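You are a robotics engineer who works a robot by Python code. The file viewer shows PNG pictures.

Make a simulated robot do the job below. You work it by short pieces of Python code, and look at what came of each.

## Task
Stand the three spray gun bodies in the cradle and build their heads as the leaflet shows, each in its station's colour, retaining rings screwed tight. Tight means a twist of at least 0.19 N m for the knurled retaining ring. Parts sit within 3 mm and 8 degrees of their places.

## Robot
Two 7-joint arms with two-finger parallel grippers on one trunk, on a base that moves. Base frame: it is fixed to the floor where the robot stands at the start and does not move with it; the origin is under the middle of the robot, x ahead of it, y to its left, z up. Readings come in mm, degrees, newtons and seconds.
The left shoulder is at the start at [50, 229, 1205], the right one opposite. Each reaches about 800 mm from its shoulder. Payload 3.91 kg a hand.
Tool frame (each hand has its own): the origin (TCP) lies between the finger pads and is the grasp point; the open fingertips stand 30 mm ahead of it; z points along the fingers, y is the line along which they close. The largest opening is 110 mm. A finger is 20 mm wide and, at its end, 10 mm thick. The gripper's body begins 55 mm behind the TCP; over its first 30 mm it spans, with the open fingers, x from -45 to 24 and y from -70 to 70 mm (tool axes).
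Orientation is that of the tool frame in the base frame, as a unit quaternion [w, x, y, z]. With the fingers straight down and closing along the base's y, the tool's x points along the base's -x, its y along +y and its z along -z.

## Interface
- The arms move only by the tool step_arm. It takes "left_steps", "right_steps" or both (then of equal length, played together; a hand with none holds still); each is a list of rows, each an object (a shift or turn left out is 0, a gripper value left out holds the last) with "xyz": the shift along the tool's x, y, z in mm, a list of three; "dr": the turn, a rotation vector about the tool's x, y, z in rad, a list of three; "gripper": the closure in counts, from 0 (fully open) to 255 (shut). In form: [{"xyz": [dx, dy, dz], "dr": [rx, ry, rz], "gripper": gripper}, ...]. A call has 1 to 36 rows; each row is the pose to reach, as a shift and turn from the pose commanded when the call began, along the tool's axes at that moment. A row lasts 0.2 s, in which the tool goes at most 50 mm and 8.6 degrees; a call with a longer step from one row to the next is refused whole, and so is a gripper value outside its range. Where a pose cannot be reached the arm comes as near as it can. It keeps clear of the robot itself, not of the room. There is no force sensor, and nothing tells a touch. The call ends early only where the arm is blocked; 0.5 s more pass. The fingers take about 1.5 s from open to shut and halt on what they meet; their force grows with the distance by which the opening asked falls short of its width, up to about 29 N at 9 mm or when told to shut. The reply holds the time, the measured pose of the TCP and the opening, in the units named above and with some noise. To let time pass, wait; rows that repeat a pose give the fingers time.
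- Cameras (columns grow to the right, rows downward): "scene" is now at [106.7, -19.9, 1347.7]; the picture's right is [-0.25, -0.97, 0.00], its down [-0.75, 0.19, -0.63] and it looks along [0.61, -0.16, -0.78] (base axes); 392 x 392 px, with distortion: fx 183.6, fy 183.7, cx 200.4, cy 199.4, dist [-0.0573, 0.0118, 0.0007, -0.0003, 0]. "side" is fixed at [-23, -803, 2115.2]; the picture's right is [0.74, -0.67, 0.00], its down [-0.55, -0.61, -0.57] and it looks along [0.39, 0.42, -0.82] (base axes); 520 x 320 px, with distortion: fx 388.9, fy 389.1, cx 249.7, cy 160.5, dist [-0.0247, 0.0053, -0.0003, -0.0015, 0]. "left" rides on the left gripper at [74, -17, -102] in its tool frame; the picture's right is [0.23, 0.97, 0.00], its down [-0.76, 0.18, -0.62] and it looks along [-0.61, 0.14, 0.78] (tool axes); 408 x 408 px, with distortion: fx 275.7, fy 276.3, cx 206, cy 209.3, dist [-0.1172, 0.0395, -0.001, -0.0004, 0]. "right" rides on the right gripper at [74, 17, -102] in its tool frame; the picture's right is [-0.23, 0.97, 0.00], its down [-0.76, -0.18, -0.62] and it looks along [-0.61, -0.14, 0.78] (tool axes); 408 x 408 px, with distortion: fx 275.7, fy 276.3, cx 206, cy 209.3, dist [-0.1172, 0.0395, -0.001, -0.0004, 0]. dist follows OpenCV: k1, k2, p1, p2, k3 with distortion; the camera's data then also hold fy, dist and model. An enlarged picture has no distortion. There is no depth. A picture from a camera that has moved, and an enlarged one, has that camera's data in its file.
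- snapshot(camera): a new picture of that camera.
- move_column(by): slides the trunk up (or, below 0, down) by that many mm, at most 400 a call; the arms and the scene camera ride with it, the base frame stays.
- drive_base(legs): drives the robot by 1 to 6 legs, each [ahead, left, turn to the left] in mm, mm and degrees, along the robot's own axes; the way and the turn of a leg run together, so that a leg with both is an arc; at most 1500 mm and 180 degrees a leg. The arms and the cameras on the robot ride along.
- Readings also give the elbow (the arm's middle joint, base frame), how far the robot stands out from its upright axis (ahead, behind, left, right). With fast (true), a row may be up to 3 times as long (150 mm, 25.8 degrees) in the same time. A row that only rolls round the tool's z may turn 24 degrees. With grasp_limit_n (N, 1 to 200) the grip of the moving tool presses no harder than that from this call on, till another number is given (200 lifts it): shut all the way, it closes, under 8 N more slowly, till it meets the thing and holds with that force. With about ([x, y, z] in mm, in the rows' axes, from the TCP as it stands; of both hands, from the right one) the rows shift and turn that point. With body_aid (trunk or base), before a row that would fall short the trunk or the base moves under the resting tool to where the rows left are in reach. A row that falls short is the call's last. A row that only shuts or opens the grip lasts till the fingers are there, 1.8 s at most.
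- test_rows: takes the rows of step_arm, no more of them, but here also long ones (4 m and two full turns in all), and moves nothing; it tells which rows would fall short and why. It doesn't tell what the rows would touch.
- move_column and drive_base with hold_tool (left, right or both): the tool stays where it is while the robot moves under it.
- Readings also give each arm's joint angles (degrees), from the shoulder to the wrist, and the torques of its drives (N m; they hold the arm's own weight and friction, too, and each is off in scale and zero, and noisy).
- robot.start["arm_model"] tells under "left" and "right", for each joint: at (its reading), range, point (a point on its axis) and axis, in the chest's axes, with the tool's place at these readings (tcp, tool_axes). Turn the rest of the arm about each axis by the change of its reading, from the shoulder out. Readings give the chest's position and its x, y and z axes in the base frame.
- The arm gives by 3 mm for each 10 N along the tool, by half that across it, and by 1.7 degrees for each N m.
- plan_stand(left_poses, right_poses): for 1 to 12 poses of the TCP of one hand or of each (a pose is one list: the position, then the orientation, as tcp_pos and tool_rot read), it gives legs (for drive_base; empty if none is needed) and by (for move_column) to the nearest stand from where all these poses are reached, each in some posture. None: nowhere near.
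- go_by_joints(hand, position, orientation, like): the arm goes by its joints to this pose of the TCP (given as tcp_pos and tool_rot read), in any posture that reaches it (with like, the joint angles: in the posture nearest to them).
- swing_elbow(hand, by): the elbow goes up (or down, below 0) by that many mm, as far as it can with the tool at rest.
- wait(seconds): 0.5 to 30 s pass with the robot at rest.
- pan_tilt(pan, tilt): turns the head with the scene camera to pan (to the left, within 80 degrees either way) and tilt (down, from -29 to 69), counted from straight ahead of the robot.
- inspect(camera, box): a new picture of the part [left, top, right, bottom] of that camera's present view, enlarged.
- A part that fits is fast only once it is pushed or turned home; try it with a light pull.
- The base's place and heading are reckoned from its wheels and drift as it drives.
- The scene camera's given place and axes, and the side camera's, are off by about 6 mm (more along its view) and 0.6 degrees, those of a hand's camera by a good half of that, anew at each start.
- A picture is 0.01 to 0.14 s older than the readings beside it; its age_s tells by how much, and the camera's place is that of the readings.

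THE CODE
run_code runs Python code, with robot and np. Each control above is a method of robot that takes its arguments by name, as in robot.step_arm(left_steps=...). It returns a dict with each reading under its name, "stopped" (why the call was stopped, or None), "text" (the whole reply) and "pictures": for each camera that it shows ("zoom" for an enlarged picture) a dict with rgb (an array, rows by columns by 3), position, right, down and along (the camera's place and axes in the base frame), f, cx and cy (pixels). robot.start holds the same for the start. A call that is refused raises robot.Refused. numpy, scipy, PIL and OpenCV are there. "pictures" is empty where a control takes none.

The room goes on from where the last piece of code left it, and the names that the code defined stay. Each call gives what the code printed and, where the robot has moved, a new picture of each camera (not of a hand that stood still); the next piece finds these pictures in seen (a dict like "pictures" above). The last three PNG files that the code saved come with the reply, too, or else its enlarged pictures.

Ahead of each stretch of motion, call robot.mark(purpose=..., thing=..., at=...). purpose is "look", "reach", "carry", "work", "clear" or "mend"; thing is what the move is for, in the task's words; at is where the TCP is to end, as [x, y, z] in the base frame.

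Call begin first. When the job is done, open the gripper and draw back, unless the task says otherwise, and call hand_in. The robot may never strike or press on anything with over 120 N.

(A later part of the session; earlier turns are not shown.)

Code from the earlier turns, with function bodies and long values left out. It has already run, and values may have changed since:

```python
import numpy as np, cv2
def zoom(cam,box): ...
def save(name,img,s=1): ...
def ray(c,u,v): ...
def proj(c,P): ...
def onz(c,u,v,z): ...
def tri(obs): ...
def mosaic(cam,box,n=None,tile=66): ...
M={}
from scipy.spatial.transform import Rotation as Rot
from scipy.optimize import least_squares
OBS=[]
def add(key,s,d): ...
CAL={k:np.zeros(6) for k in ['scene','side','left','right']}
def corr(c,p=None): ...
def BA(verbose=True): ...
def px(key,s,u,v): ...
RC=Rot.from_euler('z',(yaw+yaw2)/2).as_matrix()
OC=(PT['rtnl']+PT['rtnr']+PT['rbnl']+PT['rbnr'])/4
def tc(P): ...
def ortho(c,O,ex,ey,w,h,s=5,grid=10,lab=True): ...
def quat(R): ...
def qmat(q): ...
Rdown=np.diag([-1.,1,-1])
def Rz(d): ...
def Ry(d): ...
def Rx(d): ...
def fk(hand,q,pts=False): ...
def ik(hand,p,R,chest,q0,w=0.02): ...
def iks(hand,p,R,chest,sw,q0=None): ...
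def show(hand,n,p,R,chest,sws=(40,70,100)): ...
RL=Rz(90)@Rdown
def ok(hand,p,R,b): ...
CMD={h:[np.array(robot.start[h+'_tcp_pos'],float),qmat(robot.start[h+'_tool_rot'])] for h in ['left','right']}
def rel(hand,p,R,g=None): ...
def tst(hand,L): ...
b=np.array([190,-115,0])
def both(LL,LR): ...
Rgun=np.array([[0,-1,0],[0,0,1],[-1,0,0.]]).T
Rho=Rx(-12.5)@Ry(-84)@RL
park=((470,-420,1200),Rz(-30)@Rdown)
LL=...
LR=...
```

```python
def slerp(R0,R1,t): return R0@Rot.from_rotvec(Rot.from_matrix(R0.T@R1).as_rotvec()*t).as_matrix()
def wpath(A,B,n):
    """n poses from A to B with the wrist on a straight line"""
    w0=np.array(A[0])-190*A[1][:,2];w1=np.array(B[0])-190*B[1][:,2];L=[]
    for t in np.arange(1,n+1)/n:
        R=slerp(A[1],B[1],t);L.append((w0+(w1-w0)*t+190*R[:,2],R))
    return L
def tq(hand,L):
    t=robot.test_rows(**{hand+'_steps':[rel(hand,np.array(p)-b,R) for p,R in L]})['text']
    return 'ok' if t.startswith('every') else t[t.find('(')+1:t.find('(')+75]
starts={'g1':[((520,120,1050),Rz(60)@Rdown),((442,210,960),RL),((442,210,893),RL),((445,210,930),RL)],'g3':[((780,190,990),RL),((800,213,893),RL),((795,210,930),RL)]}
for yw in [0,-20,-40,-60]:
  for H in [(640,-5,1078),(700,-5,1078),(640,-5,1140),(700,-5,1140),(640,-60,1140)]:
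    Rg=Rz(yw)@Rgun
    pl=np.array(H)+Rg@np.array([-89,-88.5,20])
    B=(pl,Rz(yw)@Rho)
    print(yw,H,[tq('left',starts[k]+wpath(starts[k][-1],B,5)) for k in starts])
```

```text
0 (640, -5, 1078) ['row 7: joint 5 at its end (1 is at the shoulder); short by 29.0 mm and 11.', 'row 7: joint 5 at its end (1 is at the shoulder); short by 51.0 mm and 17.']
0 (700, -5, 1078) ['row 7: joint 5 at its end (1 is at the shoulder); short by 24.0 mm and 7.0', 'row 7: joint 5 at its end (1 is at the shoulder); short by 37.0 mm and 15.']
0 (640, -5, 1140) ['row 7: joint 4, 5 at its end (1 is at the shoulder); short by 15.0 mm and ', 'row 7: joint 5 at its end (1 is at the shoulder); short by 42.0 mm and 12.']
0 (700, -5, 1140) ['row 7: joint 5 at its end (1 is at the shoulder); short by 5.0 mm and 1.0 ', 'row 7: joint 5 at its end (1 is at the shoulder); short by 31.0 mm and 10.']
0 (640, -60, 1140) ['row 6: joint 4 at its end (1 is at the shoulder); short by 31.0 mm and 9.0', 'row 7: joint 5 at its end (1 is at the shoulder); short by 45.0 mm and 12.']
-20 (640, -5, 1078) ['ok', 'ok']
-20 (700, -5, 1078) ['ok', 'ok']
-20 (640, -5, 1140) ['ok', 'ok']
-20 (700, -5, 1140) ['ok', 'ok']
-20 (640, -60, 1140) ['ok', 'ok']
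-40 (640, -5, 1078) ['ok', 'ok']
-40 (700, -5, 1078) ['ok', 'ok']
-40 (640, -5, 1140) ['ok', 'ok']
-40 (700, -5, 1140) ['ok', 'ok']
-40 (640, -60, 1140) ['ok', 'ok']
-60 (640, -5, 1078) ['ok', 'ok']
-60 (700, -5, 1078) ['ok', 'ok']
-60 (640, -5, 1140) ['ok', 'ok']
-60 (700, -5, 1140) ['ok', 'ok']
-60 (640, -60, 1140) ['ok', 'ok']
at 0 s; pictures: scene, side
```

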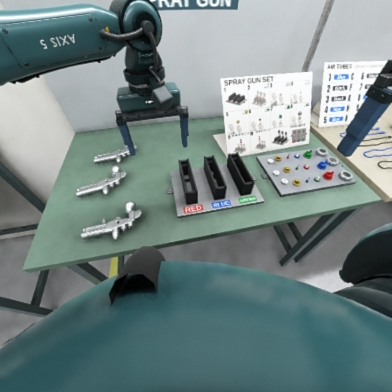

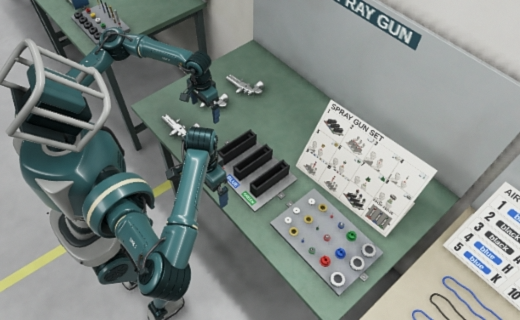

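```python
def tq2(LL,LR):
    t=robot.test_rows(left_steps=[rel('left',np.array(p)-b,R) for p,R in LL],right_steps=[rel('right',np.array(p)-b,R) for p,R in LR])['text']
    return t[:330]
for yw in [-30,-40]:
  for H in [(620,-10,1078),(590,0,1078)]:
   for via in [((560,-400,1130),Rz(-50)@Rdown),((600,-380,1150),Rz(-70)@Rdown)]:
    H=np.array(H,float)
    Rg=Rz(yw)@Rgun
    pl=H+Rg@np.array([-89,-88.5,20]);B=(pl,Rz(yw)@Rho)
    out=(pl+Rg@np.array([-20,0,60]),B[1])
    LL=starts['g1']+wpath(starts['g1'][-1],B,5)+[B,B,B,out]+wpath(out,((638,255,960),RL),5)+[((638,255,893),RL)]
    Rr=Rz(-180+yw)@Rdown
    st=(CMD['right'][0]+b,CMD['right'][1])
    LR=[st]*7+[via,((610,-220,1160),Rz(-130)@Rdown),(H+[0,-60,80],Rz(-200)@Rdown),(H+[0,0,60],Rr),(H+[0,0,17],Rr),(H+[0,0,17],Rr),(H+[0,0,17],Rr),((605,-200,1095),Rz(-140)@Rdown),((605,-287,1090),Rz(-90)@Rdown),((605,-287,1005),Rz(-90)@Rdown),((605,-287,1090),Rz(-90)@Rdown),(H+[0,-60,80],Rz(-200)@Rdown)]
    print(yw,H,via[0],len(LL),len(LR),tq2(LL,LR))
```

```text
-30 [ 620.  -10. 1078.] (560, -400, 1130) 19 19 right hand would fall short: row 9, 10, 11, 12, 13, 14, 15, 16, 19 (row 9: joint 1, 2 at its end (1 is at the shoulder); short by 4.0 mm and 1.0 degrees; no clear posture reaches the last pose from here; it does with the base 100.0 mm ahead and 0.0 to the left; with body_aid the robot looks for a place from which the rows are in
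-30 [ 620.  -10. 1078.] (600, -380, 1150) 19 19 right hand would fall short: row 9, 10, 11, 12, 13, 14, 15, 16, 19 (row 9: joint 1, 2 at its end (1 is at the shoulder); short by 4.0 mm and 1.0 degrees; no clear posture reaches the last pose from here; it does with the base 100.0 mm ahead and 0.0 to the left; with body_aid the robot looks for a place from which the rows are in
-30 [ 590.    0. 1078.] (560, -400, 1130) 19 19 right hand would fall short: row 9, 10, 11, 12, 13, 14, 15, 16, 19 (row 9: joint 1, 2 at its end (1 is at the shoulder); short by 4.0 mm and 1.0 degrees; no clear posture reaches the last pose from here; it does with the base 100.0 mm ahead and 0.0 to the left; it does with the tool turned by [13.0, -27.0, 0.0] degrees about the
-30 [ 590.    0. 1078.] (600, -380, 1150) 19 19 right hand would fall short: row 9, 10, 11, 12, 13, 14, 15, 16, 19 (row 9: joint 1, 2 at its end (1 is at the shoulder); short by 4.0 mm and 1.0 degrees; no clear posture reaches the last pose from here; it does with the base 100.0 mm ahead and 0.0 to the left; it does with the tool turned by [13.0, -27.0, 0.0] degrees about the
-40 [ 620.  -10. 1078.] (560, -400, 1130) 19 19 right hand would fall short: row 9, 10, 11, 12, 13, 14, 15, 16, 19 (row 9: joint 1, 2 at its end (1 is at the shoulder); short by 4.0 mm and 1.0 degrees; no clear posture reaches the last pose from here; it does with the base 100.0 mm ahead and 0.0 to the left; with body_aid the robot looks for a place from which the rows are in
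-40 [ 620.  -10. 1078.] (600, -380, 1150) 19 19 right hand would fall short: row 9, 10, 11, 12, 13, 14, 15, 16, 19 (row 9: joint 1, 2 at its end (1 is at the shoulder); short by 4.0 mm and 1.0 degrees; no clear posture reaches the last pose from here; it does with the base 100.0 mm ahead and 0.0 to the left; with body_aid the robot looks for a place from which the rows are in
-40 [ 590.    0. 1078.] (560, -400, 1130) 19 19 right hand would fall short: row 9, 10, 11, 12, 13, 14, 15, 16, 19 (row 9: joint 1, 2 at its end (1 is at the shoulder); short by 4.0 mm and 1.0 degrees; no clear posture reaches the last pose from here; it does with the base 100.0 mm ahead and 0.0 to the left; it does with the tool turned by [13.0, -27.0, 0.0] degrees about the
-40 [ 590.    0. 1078.] (600, -380, 1150) 19 19 right hand would fall short: row 9, 10, 11, 12, 13, 14, 15, 16, 19 (row 9: joint 1, 2 at its end (1 is at the shoulder); short by 4.0 mm and 1.0 degrees; no clear posture reaches the last pose from here; it does with the base 100.0 mm ahead and 0.0 to the left; it does with the tool turned by [13.0, -27.0, 0.0] degrees about the
at 0 s; pictures: scene, side
```

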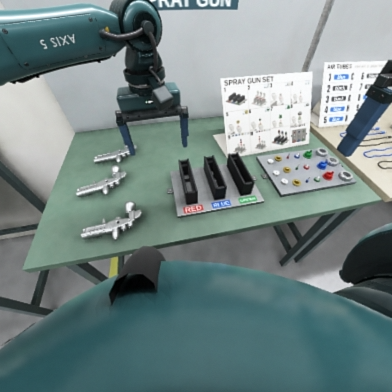

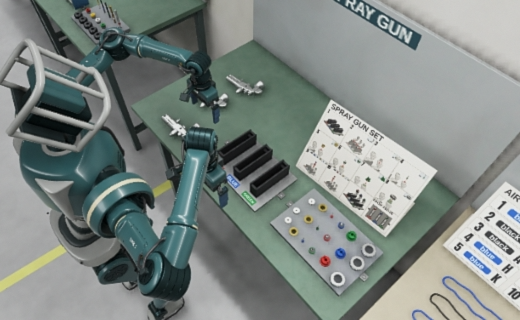

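```python
LOG=[]
def rep(r,hands=('left','right')):
    LOG.append({k:v for k,v in r.items() if k!='pictures'})
    print('t',r.get('time'),'stopped',r.get('stopped'),'base',r.get('robot x, y, heading'),'chest',r.get('chest position'))
    for h in hands:
        if h+'_tcp_pos' in r:
            print(h,r[h+'_tcp_pos'],r[h+'_tool_rot'],'w',r[h+'_width'],'q',np.round(r[h+'_joint angles']).astype(int),'elb',r[h+'_elbow'],'tq',r[h+'_joint torques'])
robot.mark(purpose='reach',thing='spray gun bodies',at=[668,-133,1122])
r=robot.drive_base(legs=[[190,-115,0]])
print(r['text'])
rep(r)
for k,v in r['pictures'].items(): print(k,v['position'],v['along'].tolist())
```

```text
time: 2.0
left_tcp_pos: [668.7, -138.1, 1120.0]
left_tool_rot: [-0.001, 0.002, 1.0, 0.0]
left_width: 109.9
left_joint angles: [107.1, 8.2, -94.5, 76.4, -73.1, 92.1, -112.1]
left_joint torques: [18.79, 3.96, 5.59, 0.0, 0.02, 0.03, 0.31]
left_elbow: [540.4, 133.3, 1291.6]
right_tcp_pos: [447.3, -449.6, 1226.3]
right_tool_rot: [0.0, 0.002, 1.0, 0.0]
right_width: 110.0
right_joint angles: [19.2, 117.5, 15.1, 126.2, -47.2, 100.1, -140.9]
right_joint torques: [2.68, 8.57, 3.58, -3.78, 0.08, 0.0, 0.03]
right_elbow: [209.6, -620.7, 1353.2]
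trunk travel left (down, up): [-425.0, 78.0]
robot x, y, heading: [192.5, -120.1, -0.2]
stands out: [522.0, 295.0, 313.0, 576.0]
chest position: [192.6, -119.0, 1204.1]
chest axes: [[1.0, -0.0039, -0.0003], [0.0039, 1.0, 0.0002], [0.0003, -0.0002, 1.0]]
head pan, tilt: [-14.4, 50.8]
t 2.0 stopped None base [192.5, -120.1, -0.2] chest [192.6, -119.0, 1204.1]
left [668.7, -138.1, 1120.0] [-0.001, 0.002, 1.0, 0.0] w 109.9 q [ 107    8  -94   76  -73   92 -112] elb [540.4, 133.3, 1291.6] tq [18.79, 3.96, 5.59, 0.0, 0.02, 0.03, 0.31]
right [447.3, -449.6, 1226.3] [0.0, 0.002, 1.0, 0.0] w 110.0 q [  19  118   15  126  -47  100 -141] elb [209.6, -620.7, 1353.2] tq [2.68, 8.57, 3.58, -3.78, 0.08, 0.0, 0.03]
at 2 s; pictures: scene, right, left, side
```

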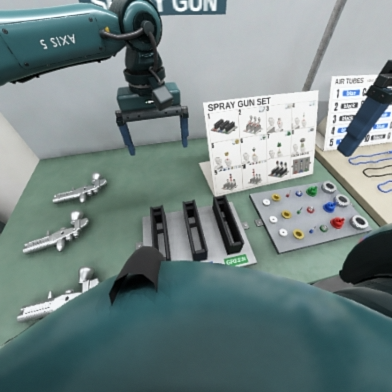

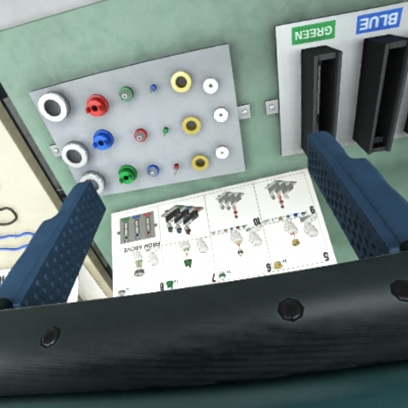

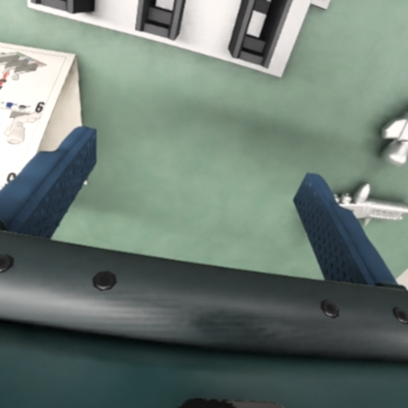

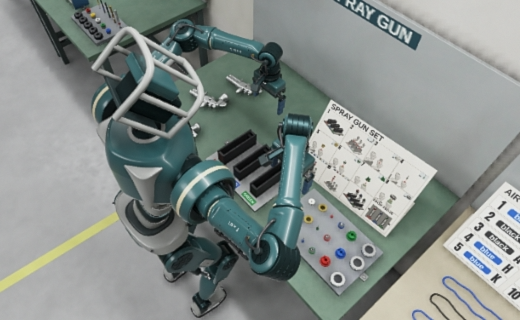

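```python
for k,v in seen.items(): print(k,v['position'],v['along'].tolist(),v['right'].tolist())
M['R1tr']=mosaic('right',[25,40,250,200])
M['R1leaf']=mosaic('right',[108,165,335,292])
M['R1cr']=mosaic('right',[235,0,408,165])
save('a.png',M['R1tr']['rgb'],1);save('b.png',M['R1leaf']['rgb'][::-1,::-1],1.1);save('c.png',M['R1cr']['rgb'],1)
```

```text
scene [ 298.6 -139.3 1347.7] [0.6105, -0.1598, -0.7757] [-0.2533, -0.9674, -0.0001]
right [ 372.9 -430.6 1328.3] [0.6059, -0.1432, -0.7826] [0.2314, 0.9729, 0.0011]
left [ 594.6 -154.6 1223.3] [0.606, 0.14, -0.7831] [-0.224, 0.9746, 0.001]
side [ -23.  -802.9 2115.2] [0.385, 0.424, -0.8197] [0.7403, -0.6723, 0.0]
at 2 s; pictures: a.png, b.png, c.png
```

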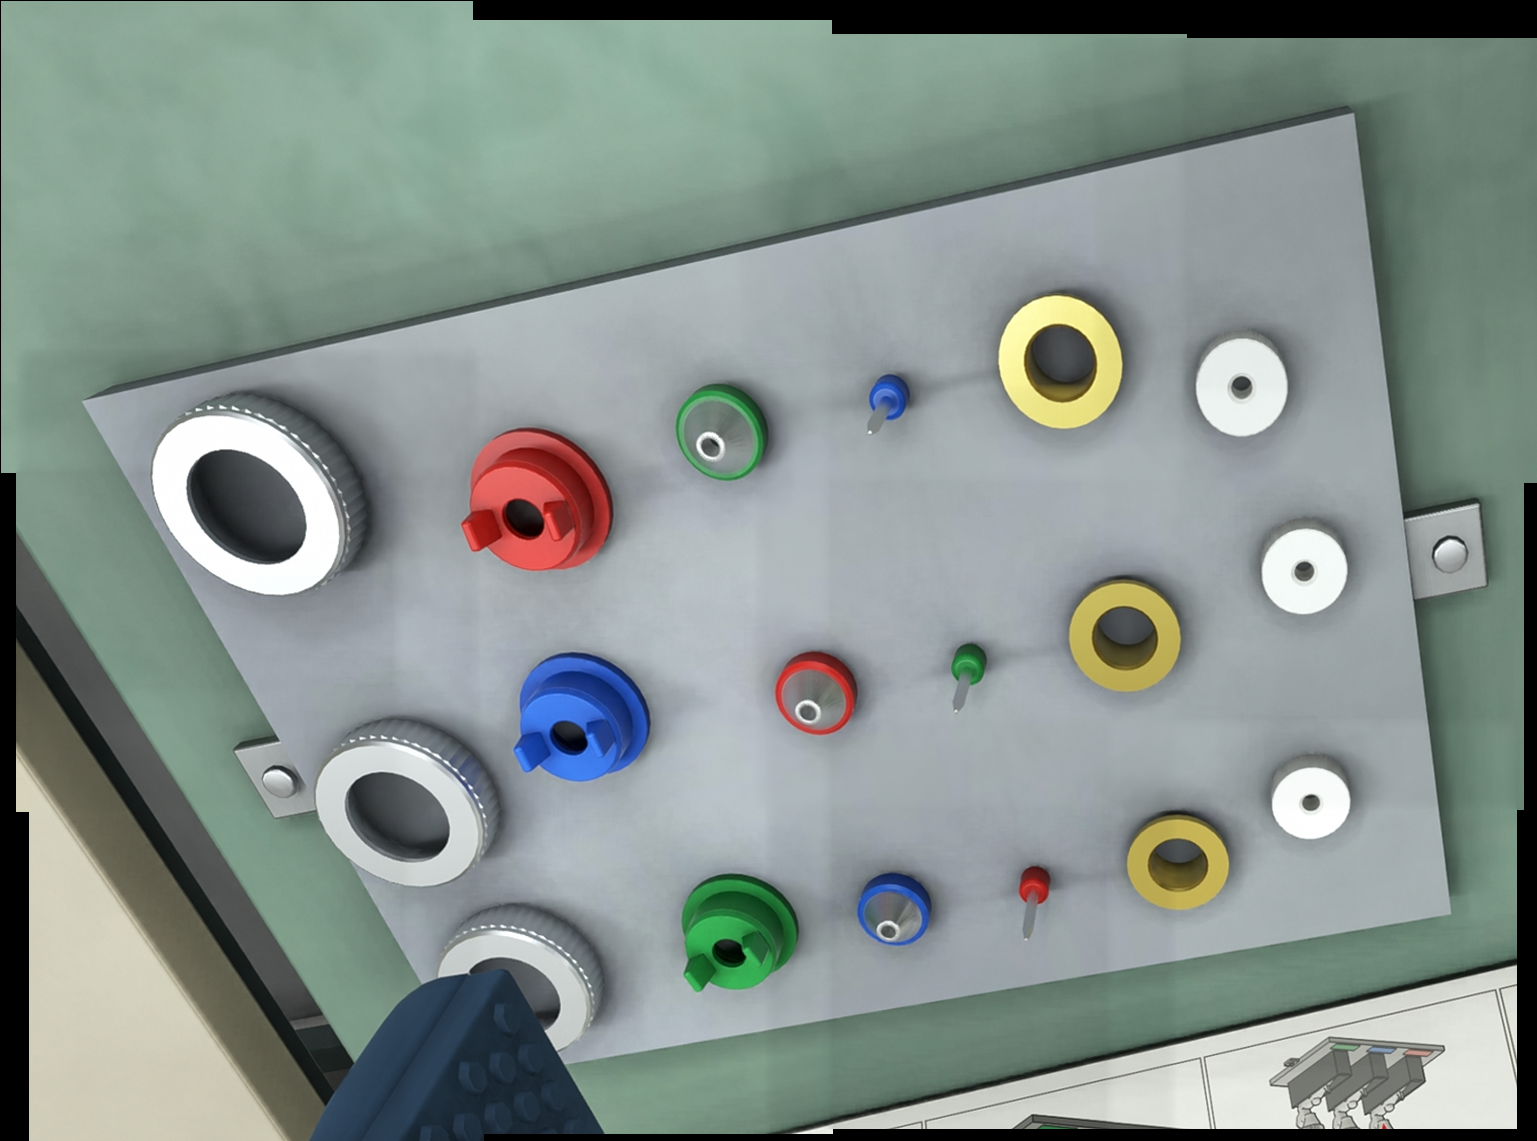

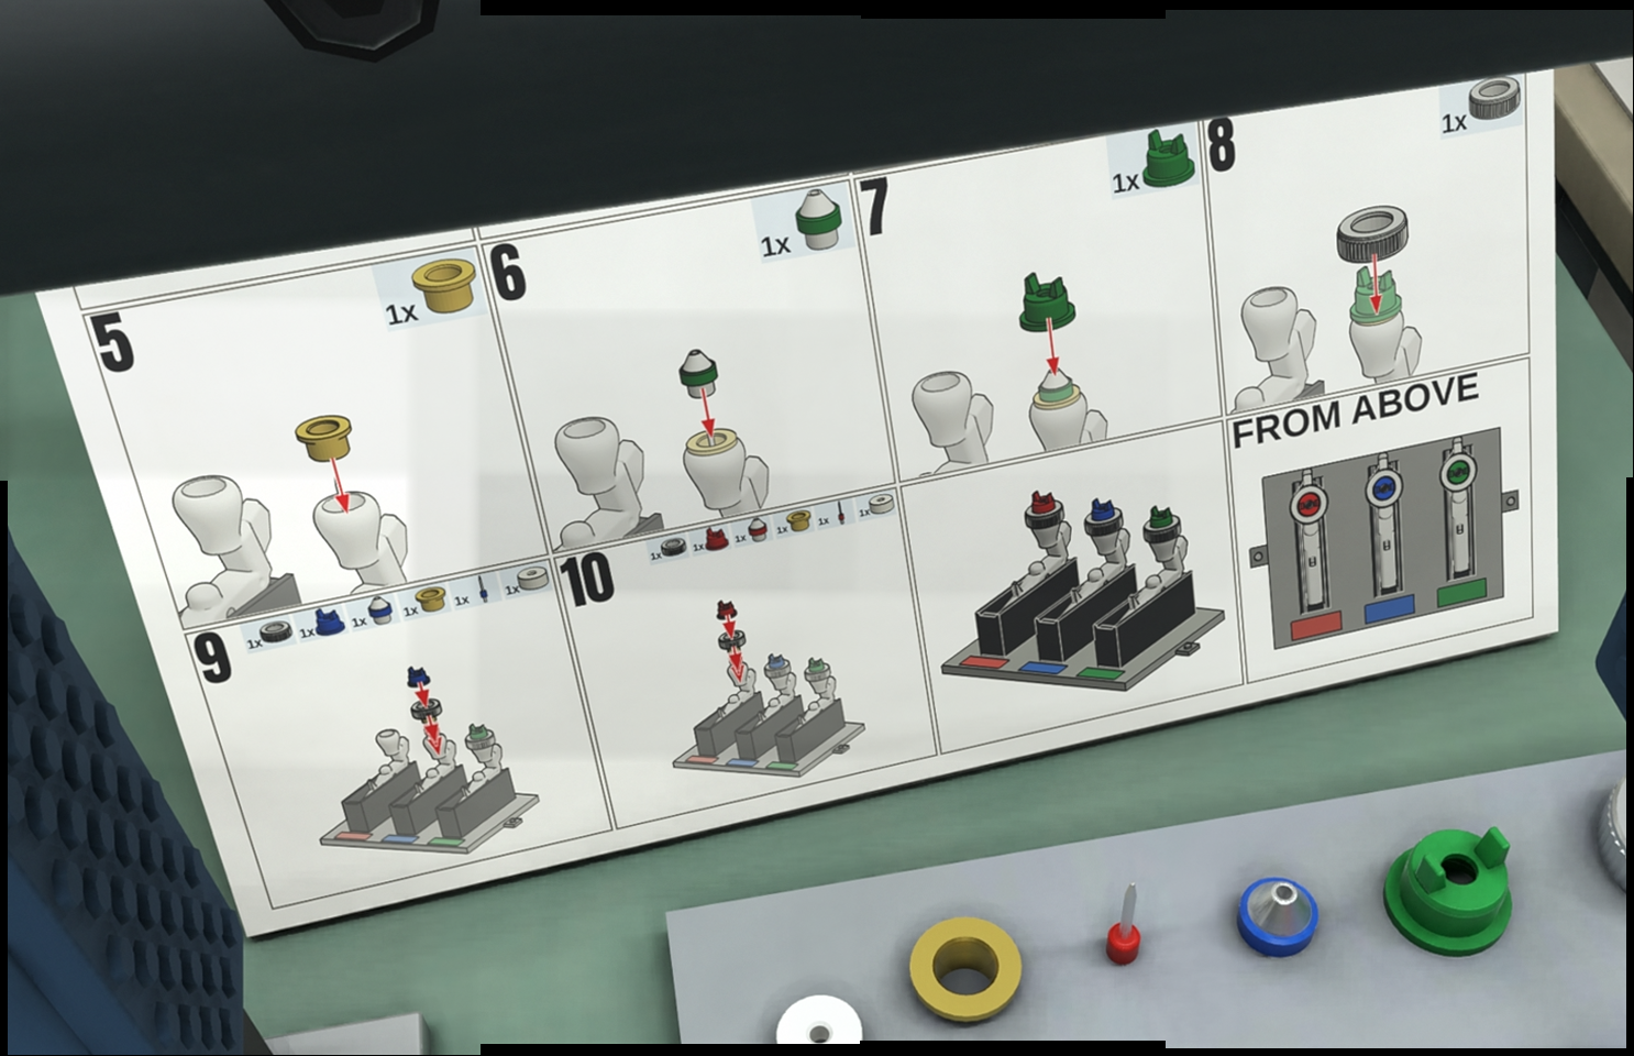

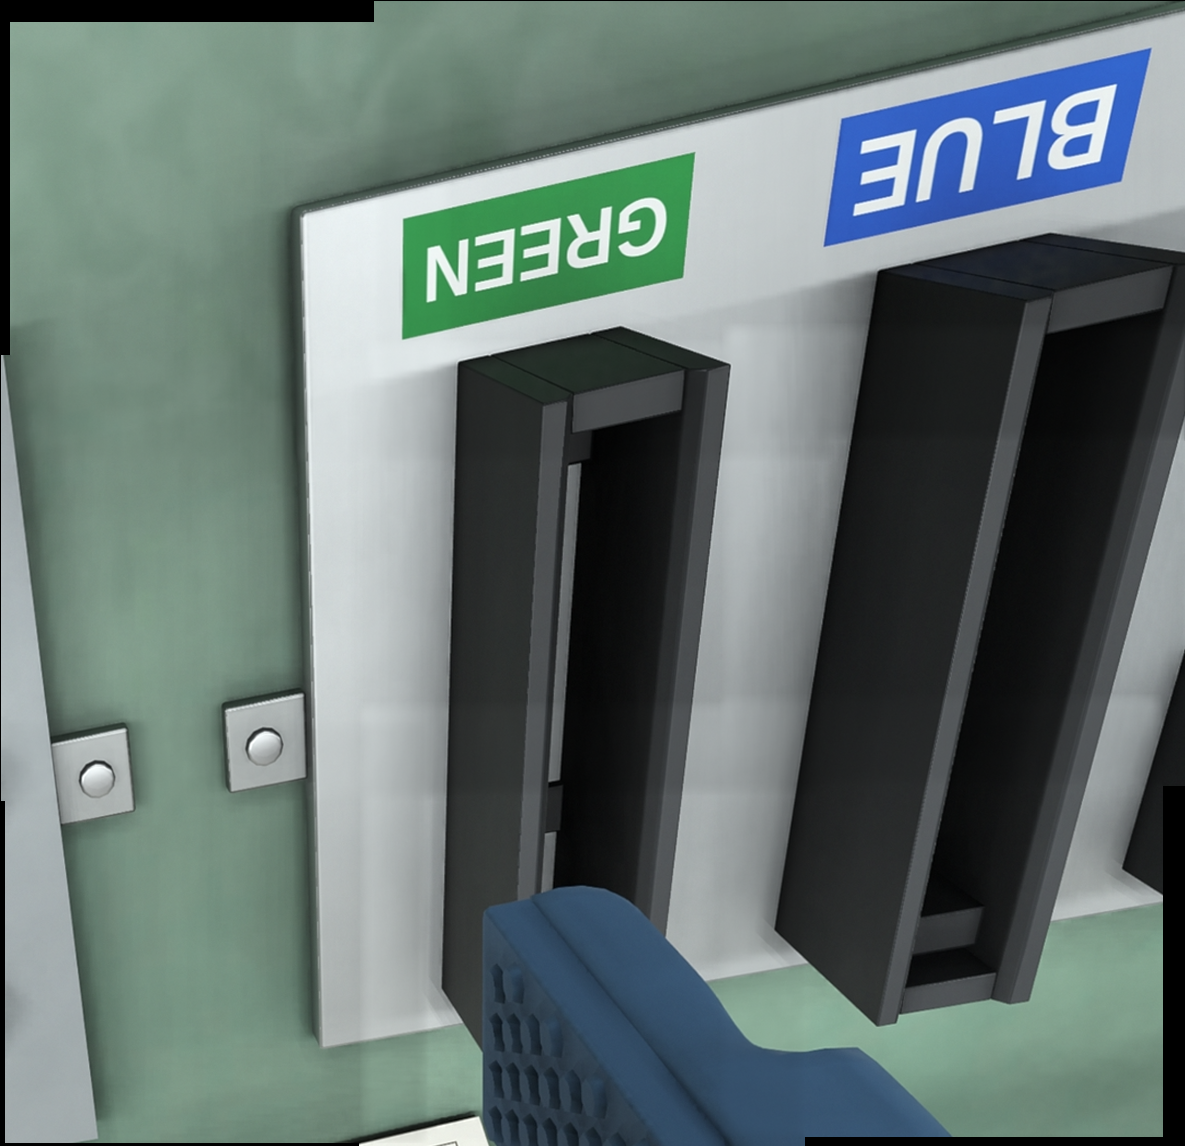

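```python
add('R1tr',1,dict(Tnl=(1354,113),Tfl=(1450,913),Tnr=(83,401),seal1=(1241,387),seal2=(1304,571),seal3=(1311,803),brass1=(1060,361),brass2=(1125,636),brass3=(1178,862),ndB=(869,433),ndG=(956,712),ndR=(1026,940),nozG=(710,445),nozR=(808,711),nozB=(889,930),capR=(523,517),capB=(568,737),capG=(729,951),ring1=(246,506),ring2=(397,815),sct=(1450,554)))
add('R1cr',1,dict(Gnr=(403,219),Gnl=(695,152),Gfl=(683,278),Gfr=(402,339),Bnr=(841,118),Bnl=(1151,48),Bfl=(1121,181),Bfr=(824,246),gtnr=(541,405),gtnl=(730,365),gbnr=(459,362),gbnl=(622,326),bbnr=(878,270),bbnl=(1050,233),btnr=(1025,302),btfr=(878,1025),btfl=(1029,1001),scr=(264,747),sct=(97,778),Pnr=(302,212),Pfr=(321,1046)))
M['L1cr']=mosaic('left',[125,0,335,80])
M['C1gun']=mosaic('scene',[15,168,115,322])
M['C1cr']=mosaic('scene',[138,190,260,270])
save('a.png',(255*(M['L1cr']['rgb']/255.)**.6),1);save('b.png',M['C1gun']['rgb'],1.2);save('c.png',(255*(M['C1cr']['rgb']/255.)**.6),1.6)
```

```text
at 2 s; pictures: a.png, b.png, c.png
```

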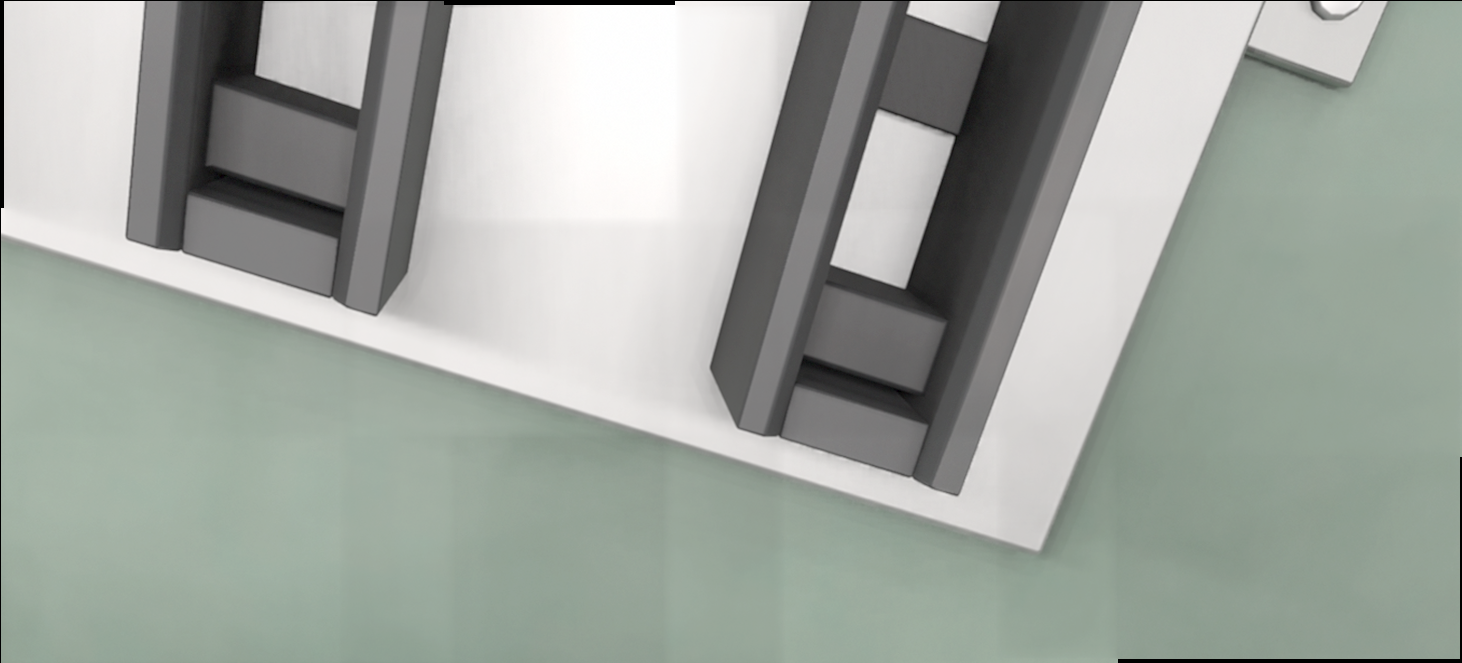

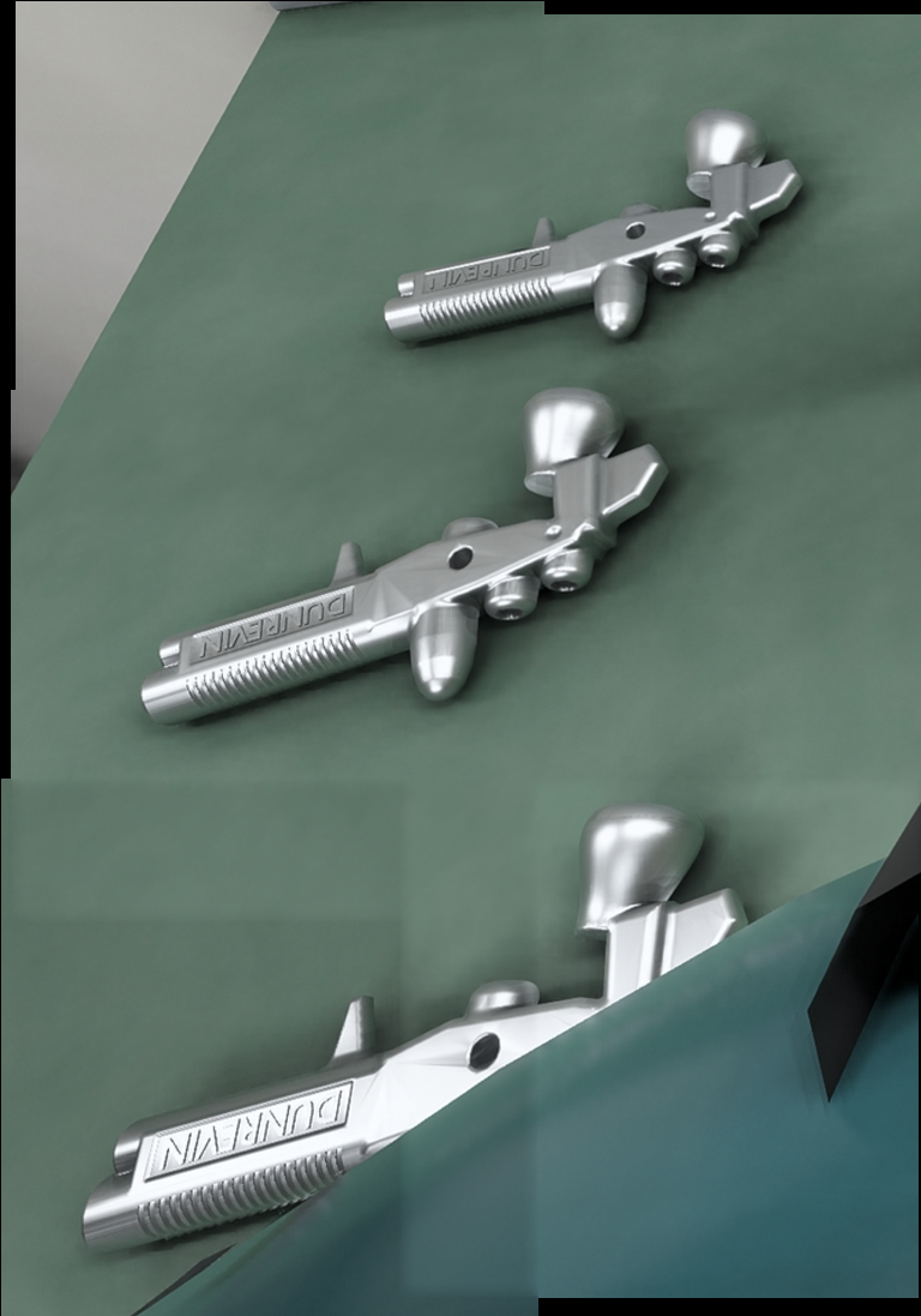

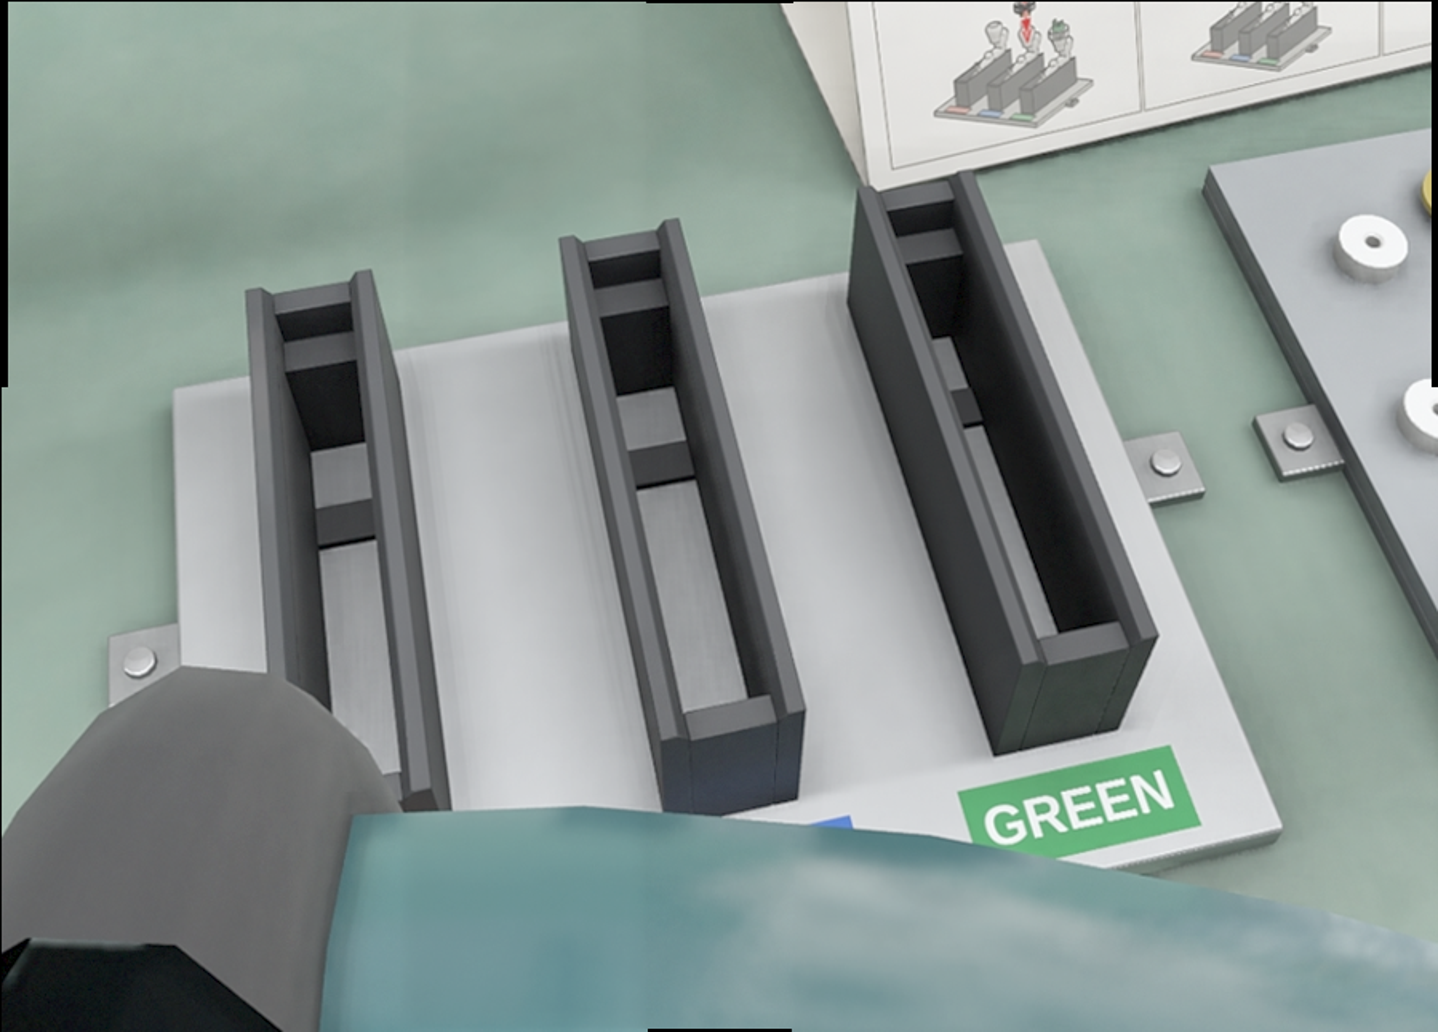

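```python
add('L1cr',1,dict(btfr=(126,238),btfl=(377,315),rtfr=(738,427),rtfl=(959,495),Pfl=(1041,551),i_fwR=(795,382),i_fwL=(927,423),i_s2nL=(947,320),i_s2fL=(923,392),i_padnL=(987,42),i_padfL=(957,134)))
add('L0cr',1,dict(i_fwR=(793,1228),i_fwL=(898,1249),i_nwR=(845,492),i_nwL=(984,529)))
add('C0cr',2,dict(i_fwR=(378,410),i_fwL=(303,420),i_nwR=(473,771),i_nwL=(386,784)))
add('C1cr',1.6,dict(rtfl=(246,290),rtfr=(371,270),btfl=(559,238),btfr=(679,218),gtfl=(859,186),gtfr=(973,170),btnl=(662,740),btnr=(805,710),gtnl=(1023,664),gtnr=(1158,635),gbnl=(996,755),gbnr=(1119,728),bbnr=(798,799),Gfl=(958,792),Gfr=(1170,745),Gnr=(1201,824),Pnr=(1281,827),Pfl=(174,390),Pfr=(1037,240),scl=(139,661),scr=(1166,461),sct=(1298,435),seal3=(1374,241),Tfl=(1211,166),i_fwL=(277,314),i_fwR=(352,302),i_s2nL=(286,373),i_s2fL=(284,342),i_padnL=(318,544),i_padfL=(316,509)))
add('C1gun',1.2,dict(g1hole=(484,1052),g1lab1=(346,1124),g1lab2=(145,1180),g2hole=(460,557),g2dimple=(553,530),g3hole=(635,231),g3dimple=(710,216)))
add('C0gun',2,dict(g2hole=(620,593)))
import scipy.sparse as sp
NOI={}   # per-pose noise correction, by pose id
def pid(c): return (c['cam'],)+tuple(np.round(c['position'],1))
def corr(c,p=None,n=None):
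    if p is None: p=CAL[c['cam']]
    if n is None: n=NOI.get(pid(c),np.zeros(6))
    R=np.stack([c['right'],c['down'],c['along']],1)
    U,_,Vt=np.linalg.svd(R);R=U@Vt
    d=dict(c); q=p+n; d['position']=c['position']+R@q[:3]
    d['right'],d['down'],d['along']=(R@Rot.from_rotvec(np.radians(q[3:])).as_matrix()).T
    return d
SIGN={'left':(.7,.1),'right':(.7,.1),'scene':(.5,.08),'side':(.3,.02)}
def BA(verbose=True):
    cnt={}
    for o in OBS: cnt.setdefault(o[1],set()).add(pid(M[o[0]]))
    names=sorted(n for n in cnt if len(cnt[n])>1)
    P0=np.array([tri([(corr(M[k]),u,v) for k,n,u,v in OBS if n==nm])[0] for nm in names])
    cams=list(CAL); idx={n:i for i,n in enumerate(names)}
    keys=sorted({o[0] for o in OBS if o[1] in idx}); pids=sorted({pid(M[k]) for k in keys})
    G={k:([idx[o[1]] for o in OBS if o[0]==k and o[1] in idx],np.array([o[2:] for o in OBS if o[0]==k and o[1] in idx])) for k in keys}
    flats=[[idx[n] for n in names if n[0] in 'RGB' and len(n)==3]]+[[idx[n] for n in names if n.startswith(pre)] for pre in ['T','seal','brass']]+[[idx[n] for n in names if len(n)==4 and n[0] in 'rbg' and n[1]=='t']]
    n0=24+6*len(pids)
    def res(x):
        P=x[n0:].reshape(-1,3);r=[]
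        for k in keys:
            c=corr(M[k],x[6*cams.index(M[k]['cam']):][:6],x[24+6*pids.index(pid(M[k])):][:6])
            r.append((proj(c,P[G[k][0]])-G[k][1]).ravel()/.8)
        for i,cn in enumerate(cams):
            s=(2.,.2) if cn in('left','right') else (5,.4)
            r.append(x[6*i:6*i+3]/s[0]);r.append(x[6*i+3:6*i+6]/s[1])
        for i,p in enumerate(pids):
            s=SIGN[p[0]];r.append(x[24+6*i:][:3]/s[0]);r.append(x[24+6*i+3:][:3]/s[1])
        for f in flats: r.append((P[f,2]-P[f,2].mean())/0.15)
        return np.concatenate(r)
    x0=np.r_[np.concatenate([CAL[c] for c in cams]),np.concatenate([NOI.get(p,np.zeros(6)) for p in pids]),P0.ravel()]
    s=least_squares(res,x0,loss='soft_l1',f_scale=2,max_nfev=12)
    for i,cn in enumerate(cams): CAL[cn]=s.x[6*i:6*i+6]
    for i,p in enumerate(pids): NOI[p]=s.x[24+6*i:][:6]
    if verbose:
        print(CAL,'rms',np.sqrt(np.mean(s.fun**2)))
        for p in pids: print(p[0],np.array(p[1:]),NOI[p])
    return dict(zip(names,s.x[n0:].reshape(-1,3)))
PT=BA()
def cradle():
    global RC,OC
    yaw=np.arctan2(*(np.mean([PT[c+'tf'+s]-PT[c+'tn'+s] for c in 'rbg' for s in 'lr'],0)[[1,0]]))
    yaw2=np.arctan2(*((PT['Rnl']+PT['Rfl']-PT['Gnr']-PT['Gfr'])[[1,0]]))-np.pi/2
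    RC=Rot.from_euler('z',(yaw+yaw2)/2).as_matrix()
    OC=(PT['rtnl']+PT['rtnr']+PT['rbnl']+PT['rbnr'])/4; OC[2]=PT['Bfl'][2]
    print(np.degrees([yaw,yaw2]),OC)
cradle()
for n in PT:
    if n[0]=='i' or n[:2] in('rt','bt','gt'): print(n,tc(PT[n]))
for n in PT:
    if n[:2] in('g1','g2','g3','se','br') or n[0]=='T': print(n,PT[n])
```

```text
{'scene': array([ 2.89, -1.07, -6.97, -0.1 ,  0.28, -0.26]), 'side': array([-3.44,  0.27, -1.  , -0.11,  0.08, -0.23]), 'left': array([-0.16,  0.44, -0.15, -0.03,  0.09,  0.2 ]), 'right': array([ 0.75, -0.55,  4.78,  0.09,  0.26,  0.03])} rms 1.8759292344889025
left [ 403.2  -35.9 1223.9] [ 0.06 -0.13  0.14 -0.06 -0.08  0.1 ]
left [ 594.6 -154.6 1223.3] [ 0.04 -0.02  0.03  0.03  0.06 -0.1 ]
right [ 181.2 -310.8 1327.7] [-0.14  0.06  0.07 -0.09 -0.1  -0.01]
right [ 372.9 -430.6 1328.3] [ 0.21 -0.16  0.08  0.12  0.15  0.01]
scene [ 106.7  -19.9 1347.7] [ 0.   -0.01  0.04  0.07  0.09  0.  ]
scene [ 298.6 -139.3 1347.7] [-0.05  0.04 -0.09 -0.09 -0.11 -0.01]
side [ -23.  -803.  2115.2] [ 0.01  0.01  0.02 -0.    0.   -0.  ]
[-2.18 -1.88] [470.02 -92.42 867.17]
btfl [164.25 -77.33  62.6 ]
btfr [ 164.07 -114.57   62.71]
btnl [  0.25 -76.82  62.33]
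btnr [   1.   -114.29   61.67]
gtfl [ 162.57 -171.81   64.15]
gtfr [ 161.55 -208.79   64.67]
gtnl [   0.93 -171.68   61.77]
gtnr [   0.9  -209.15   61.8 ]
i_fwL [157.16   9.73  57.31]
i_fwR [157.06 -12.69  57.47]
i_nwL [ 6.94 11.74 59.29]
i_nwR [  7.57 -11.09  58.22]
i_padfL [120.02   8.54   7.51]
i_padnL [107.48   8.59   7.84]
i_s2fL [153.23   8.14  50.61]
i_s2nL [143.19   8.49  48.64]
rtfl [164.19  17.6   62.32]
rtfr [163.74 -19.65  63.03]
rtnl [ 0.12 18.55 62.31]
rtnr [  0.07 -18.53  62.89]
Tfl [ 651.5  -415.08  872.28]
Tnl [ 433.29 -406.55  870.38]
Tnr [ 420.54 -734.7   872.14]
brass1 [ 467.46 -487.41  879.62]
brass2 [ 539.29 -490.07  879.36]
brass3 [ 610.78 -492.71  879.77]
g1dimple [449.33 109.63 881.7 ]
g1hole [451.14 143.71 879.45]
g1lab1 [441.49 182.12 876.26]
g1lab2 [440.54 236.93 875.8 ]
g2dimple [651.01 157.43 874.93]
g2hole [652.8  193.8  869.99]
g3dimple [814.13 111.43 881.9 ]
g3hole [813.4  145.37 881.03]
seal1 [ 483.43 -444.83  880.34]
seal2 [ 532.19 -437.95  880.83]
seal3 [ 598.93 -449.37  881.68]
at 2 s; pictures: none, as the robot has not moved
```

```python
def gn(res,x0,it=12,k=2.5,eps=1e-4):
    x=np.array(x0,float)
    for _ in range(it):
        r=res(x);J=np.empty((len(r),len(x)))
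        for i in range(len(x)):
            d=x.copy();d[i]+=eps;J[:,i]=(res(d)-r)/eps
        w=1/np.sqrt(1+(r/k)**2) if _>1 else np.ones(len(r))
        H=(J*w[:,None]).T@J
        dx=-np.linalg.solve(H+1e-9*np.eye(len(x)),(J*w[:,None]).T@r);x+=dx
        if np.abs(dx).max()<2e-3 and _>2: break
    return x,res(x),H
import inspect as _i
def BA(verbose=True):
    cnt={}
    for o in OBS: cnt.setdefault(o[1],set()).add(pid(M[o[0]]))
    names=sorted(n for n in cnt if len(cnt[n])>1)
    P0=np.array([tri([(corr(M[k]),u,v) for k,n,u,v in OBS if n==nm])[0] for nm in names])
    cams=list(CAL); idx={n:i for i,n in enumerate(names)}
    keys=sorted({o[0] for o in OBS if o[1] in idx}); pids=sorted({pid(M[k]) for k in keys})
    G={k:([idx[o[1]] for o in OBS if o[0]==k and o[1] in idx],np.array([o[2:] for o in OBS if o[0]==k and o[1] in idx]),cams.index(M[k]['cam']),pids.index(pid(M[k]))) for k in keys}
    flats=[[idx[n] for n in names if n[0] in 'RGB' and len(n)==3]]+[[idx[n] for n in names if n.startswith(pre)] for pre in ['T','seal','brass']]+[[idx[n] for n in names if len(n)==4 and n[0] in 'rbg' and n[1]=='t']]
    n0=24+6*len(pids);cache={}
    def res(x):
        P=x[n0:].reshape(-1,3);r=[]
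        for k in keys:
            a,b_=x[6*G[k][2]:][:6],x[24+6*G[k][3]:][:6];h=(k,(a+b_).tobytes())
            if h not in cache: cache[h]=corr(M[k],a,b_)
            r.append((proj(cache[h],P[G[k][0]])-G[k][1]).ravel()/.8)
        for i,cn in enumerate(cams):
            s=(2.,.2) if cn in('left','right') else (5,.4)
            r.append(x[6*i:6*i+3]/s[0]);r.append(x[6*i+3:6*i+6]/s[1])
        for i,p in enumerate(pids):
            s=SIGN[p[0]];r.append(x[24+6*i:][:3]/s[0]);r.append(x[24+6*i+3:][:3]/s[1])
        for f in flats: r.append((P[f,2]-P[f,2].mean())/0.15)
        return np.concatenate(r)
    x0=np.r_[np.concatenate([CAL[c] for c in cams]),np.concatenate([NOI.get(p,np.zeros(6)) for p in pids]),P0.ravel()]
    x,r,H=gn(res,x0,8)
    for i,cn in enumerate(cams): CAL[cn]=x[6*i:6*i+6]
    for i,p in enumerate(pids): NOI[p]=x[24+6*i:][:6]
    P=dict(zip(names,x[n0:].reshape(-1,3)))
    if verbose:
        print(CAL,'rms',np.sqrt(np.mean(r**2)))
        for p in pids: print(p[0],np.array(p[1:]),NOI[p])
        for k,n,u,v in OBS:
            if n in P:
                e=proj(corr(M[k]),P[n])[0]-[u,v]
                if np.linalg.norm(e)>2.5: print('  off',k,n,e)
    return P
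import time;t0=time.time()
PT=BA();cradle();print(time.time()-t0)
for n in PT:
    if n[0]=='i' or n[:2] in('rt','bt','gt'): print(n,tc(PT[n]))
for n in PT:
    if n[:2] in('g1','g2','g3','se','br') or n[0]=='T': print(n,PT[n])
```

```text
{'scene': array([ 1.03, -0.94, -9.82, -0.2 ,  0.4 , -0.14]), 'side': array([ -4.02,   0.14, -12.84,  -0.15,   0.13,  -0.01]), 'left': array([ 0.13,  1.27,  0.47, -0.02,  0.05,  0.39]), 'right': array([-0.11, -1.27,  2.68,  0.11,  0.13,  0.13])} rms 0.5441281153545369
left [ 403.2  -35.9 1223.9] [ 0.14  0.06 -0.25  0.02  0.04  0.06]
left [ 594.6 -154.6 1223.3] [-0.12  0.09  0.31 -0.02 -0.03  0.02]
right [ 181.2 -310.8 1327.7] [-0.57  0.39  0.19  0.03 -0.03  0.06]
right [ 372.9 -430.6 1328.3] [ 0.55 -0.55  0.1  -0.    0.06 -0.03]
scene [ 106.7  -19.9 1347.7] [ 0.45 -0.22  0.05  0.01  0.04  0.04]
scene [ 298.6 -139.3 1347.7] [-0.44  0.21 -0.12 -0.02 -0.02 -0.05]
side [ -23.  -803.  2115.2] [-0.01  0.   -0.03 -0.    0.   -0.  ]
[-2.26 -2.29] [471.12 -91.96 865.23]
2.3453667163848877
btfl [164.94 -76.67  61.66]
btfr [ 164.85 -114.32   61.64]
btnl [ -0.16 -76.83  61.59]
btnr [   0.04 -114.61   61.64]
gtfl [ 165.22 -172.58   61.64]
gtfr [ 164.53 -210.18   61.66]
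gtnl [  -0.05 -172.35   61.64]
gtnr [  -0.03 -210.18   61.54]
i_fwL [157.32  10.93  57.18]
i_fwR [157.32 -11.56  57.49]
i_nwL [ 7.04 11.58 58.19]
i_nwR [  7.69 -11.29  57.1 ]
i_padfL [120.54  11.26   2.96]
i_padnL [107.76  11.18   3.34]
i_s2fL [154.36  10.89  46.66]
i_s2nL [144.11  11.19  44.73]
rtfl [165.08  18.86  61.57]
rtfr [165.02 -18.86  61.67]
rtnl [-0.07 18.8  61.6 ]
rtnr [  0.14 -18.87  61.64]
Tfl [ 652.89 -417.17  868.05]
Tnl [ 431.98 -407.92  868.08]
Tnr [ 418.67 -739.8   868.07]
brass1 [ 466.45 -489.83  876.1 ]
brass2 [ 538.79 -492.66  876.04]
brass3 [ 611.05 -495.58  876.06]
g1dimple [450.88 112.26 878.22]
g1hole [452.11 147.04 876.61]
g1lab1 [441.77 185.34 875.07]
g1lab2 [440.91 240.35 874.55]
g2dimple [649.69 158.23 876.36]
g2hole [646.54 192.81 875.89]
g3dimple [819.59 114.43 876.92]
g3hole [818.71 148.72 876.28]
seal1 [ 482.58 -446.82  877.45]
seal2 [ 532.15 -440.42  877.44]
seal3 [ 600.04 -452.13  877.44]
at 2 s; pictures: none, as the robot has not moved
```

```python
Rb=Rz(-0.22);bs=np.array([191.98,-118.99,0])
CMD={'left':[Rb@np.array([477.3,-17.6,1121.6])+bs,Rb@Rdown],'right':[Rb@np.array([256.3,-327.8,1226.])+bs,Rb@Rdown]}
GRIP={'left':0,'right':0}
def cnt(w): return float(np.clip(255*(1-w/110),0,255))
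def plan(hand,W,v=200,w=38,smooth=.6):
    """W: list of (p,R[,dict(v,w,g,hold)]); gives poses at 0.2 s with rounded corners and soft start and end"""
    p,R=CMD[hand];g=GRIP[hand];dt=.02
    Ps=[p];Qs=[Rot.from_matrix(R).as_quat()];Gs=[g]
    for x in W:
        o=x[2] if len(x)>2 else {}
        p1,R1=np.array(x[0],float),x[1];g1=o.get('g',g)
        rv=Rot.from_matrix(R.T@R1).as_rotvec()
        T=max(np.linalg.norm(p1-p)/o.get('v',v),np.degrees(np.linalg.norm(rv))/o.get('w',w),o.get('T',0))
        n=max(1,int(np.ceil(T/dt)))
        for t in np.arange(1,n+1)/n:
            Ps.append(p+(p1-p)*t);q=Rot.from_matrix(R@Rot.from_rotvec(rv*t).as_matrix()).as_quat()
            Qs.append(q if q@Qs[-1]>0 else -q);Gs.append(g1)
        p,R,g=p1,R1,g1
    k=max(1,int(round(smooth/dt)))
    X=np.hstack([Ps,Qs]);X=np.vstack([[X[0]]*(k-1),X,[X[-1]]*(k-1)])
    X=np.stack([np.convolve(X[:,i],np.ones(k)/k,'valid') for i in range(7)],1)
    Gs=[Gs[0]]*(k//2)+Gs+[Gs[-1]]*(k-1-k//2)
    n=int(np.ceil((len(X)-1)*dt/.2-1e-9));out=[]
    for t in np.arange(1,n+1)/n*(len(X)-1):
        i=min(int(t),len(X)-2);x=X[i]+(X[i+1]-X[i])*(t-i)
        out.append((x[:3],Rot.from_quat(x[3:]).as_matrix(),Gs[min(len(Gs)-1,int(t+1))]))
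    return out
ERR={'left':[],'right':[]}
def run(left=None,right=None,test=True,quiet=False,**kw):
    L={h:list(x) for h,x in (('left',left),('right',right)) if x}
    n=max(len(x) for x in L.values())
    for h in L: L[h]+=[L[h][-1]]*(n-len(L[h]))
    nc=int(np.ceil(n/36));cuts=[int(round(i*n/nc)) for i in range(nc+1)]
    for a,b_ in zip(cuts,cuts[1:]):
        args={h+'_steps':[rel(h,p,R,g) for p,R,g in L[h][a:b_]] for h in L}
        if test:
            t=robot.test_rows(**args)['text']
            if not t.startswith('every'): raise RuntimeError('NOT RUN: '+t)
        r=robot.step_arm(**args,**kw)
        for h in L: CMD[h]=[np.array(L[h][b_-1][0]),L[h][b_-1][1]];GRIP[h]=L[h][b_-1][2]
        if r['stopped']: print('STOPPED',r['text']);raise RuntimeError('stopped')
    state(r,list(L),quiet)
    return r
def state(r,hands,quiet=False):
    global last
    last=r
    LOG.append(dict({k:v for k,v in r.items() if k!='pictures'},cmd={h:[CMD[h][0].copy(),CMD[h][1].copy()] for h in CMD}))
    for h in hands:
        e=np.array(r[h+'_tcp_pos'])-CMD[h][0];er=np.degrees(Rot.from_matrix(qmat(r[h+'_tool_rot'])@CMD[h][1].T).as_rotvec())
        ERR[h].append(np.r_[e,er])
        if not quiet: print('t',r['time'],h,'cmd',CMD[h][0],'err',e,er,'w',r[h+'_width'],'q',np.round(r[h+'_joint angles']).astype(int),'elb',r[h+'_elbow'],'tq',r[h+'_joint torques'],'chest z',r['chest position'][2])
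RL1=Rz(90.9)@Rdown
robot.mark(purpose='reach',thing='spray gun body',at=[446,214,890])
r=run(left=plan('left',[((448,150,985),RL1,dict(g=cnt(70)))]))
print(r['text'],list(r['pictures']))
```

```text
Traceback (most recent call last):
  File "code26", line 55, in <module>
    r=run(left=plan('left',[((448,150,985),RL1,dict(g=cnt(70)))]))
  File "code26", line 39, in run
    if not t.startswith('every'): raise RuntimeError('NOT RUN: '+t)
                                  ^^^^^^^^^^^^^^^^^^^^^^^^^^^^^^^^^
RuntimeError: NOT RUN: left hand would fall short: row 13, 14, 15 (row 13: joint 4 at its end (1 is at the shoulder); short by 11.0 mm and 2.0 degrees; the last pose is in reach with the trunk moved by -150.0 mm; with body_aid the robot looks for a place from which the rows are in reach)
at 2 s; pictures: scene, side
```

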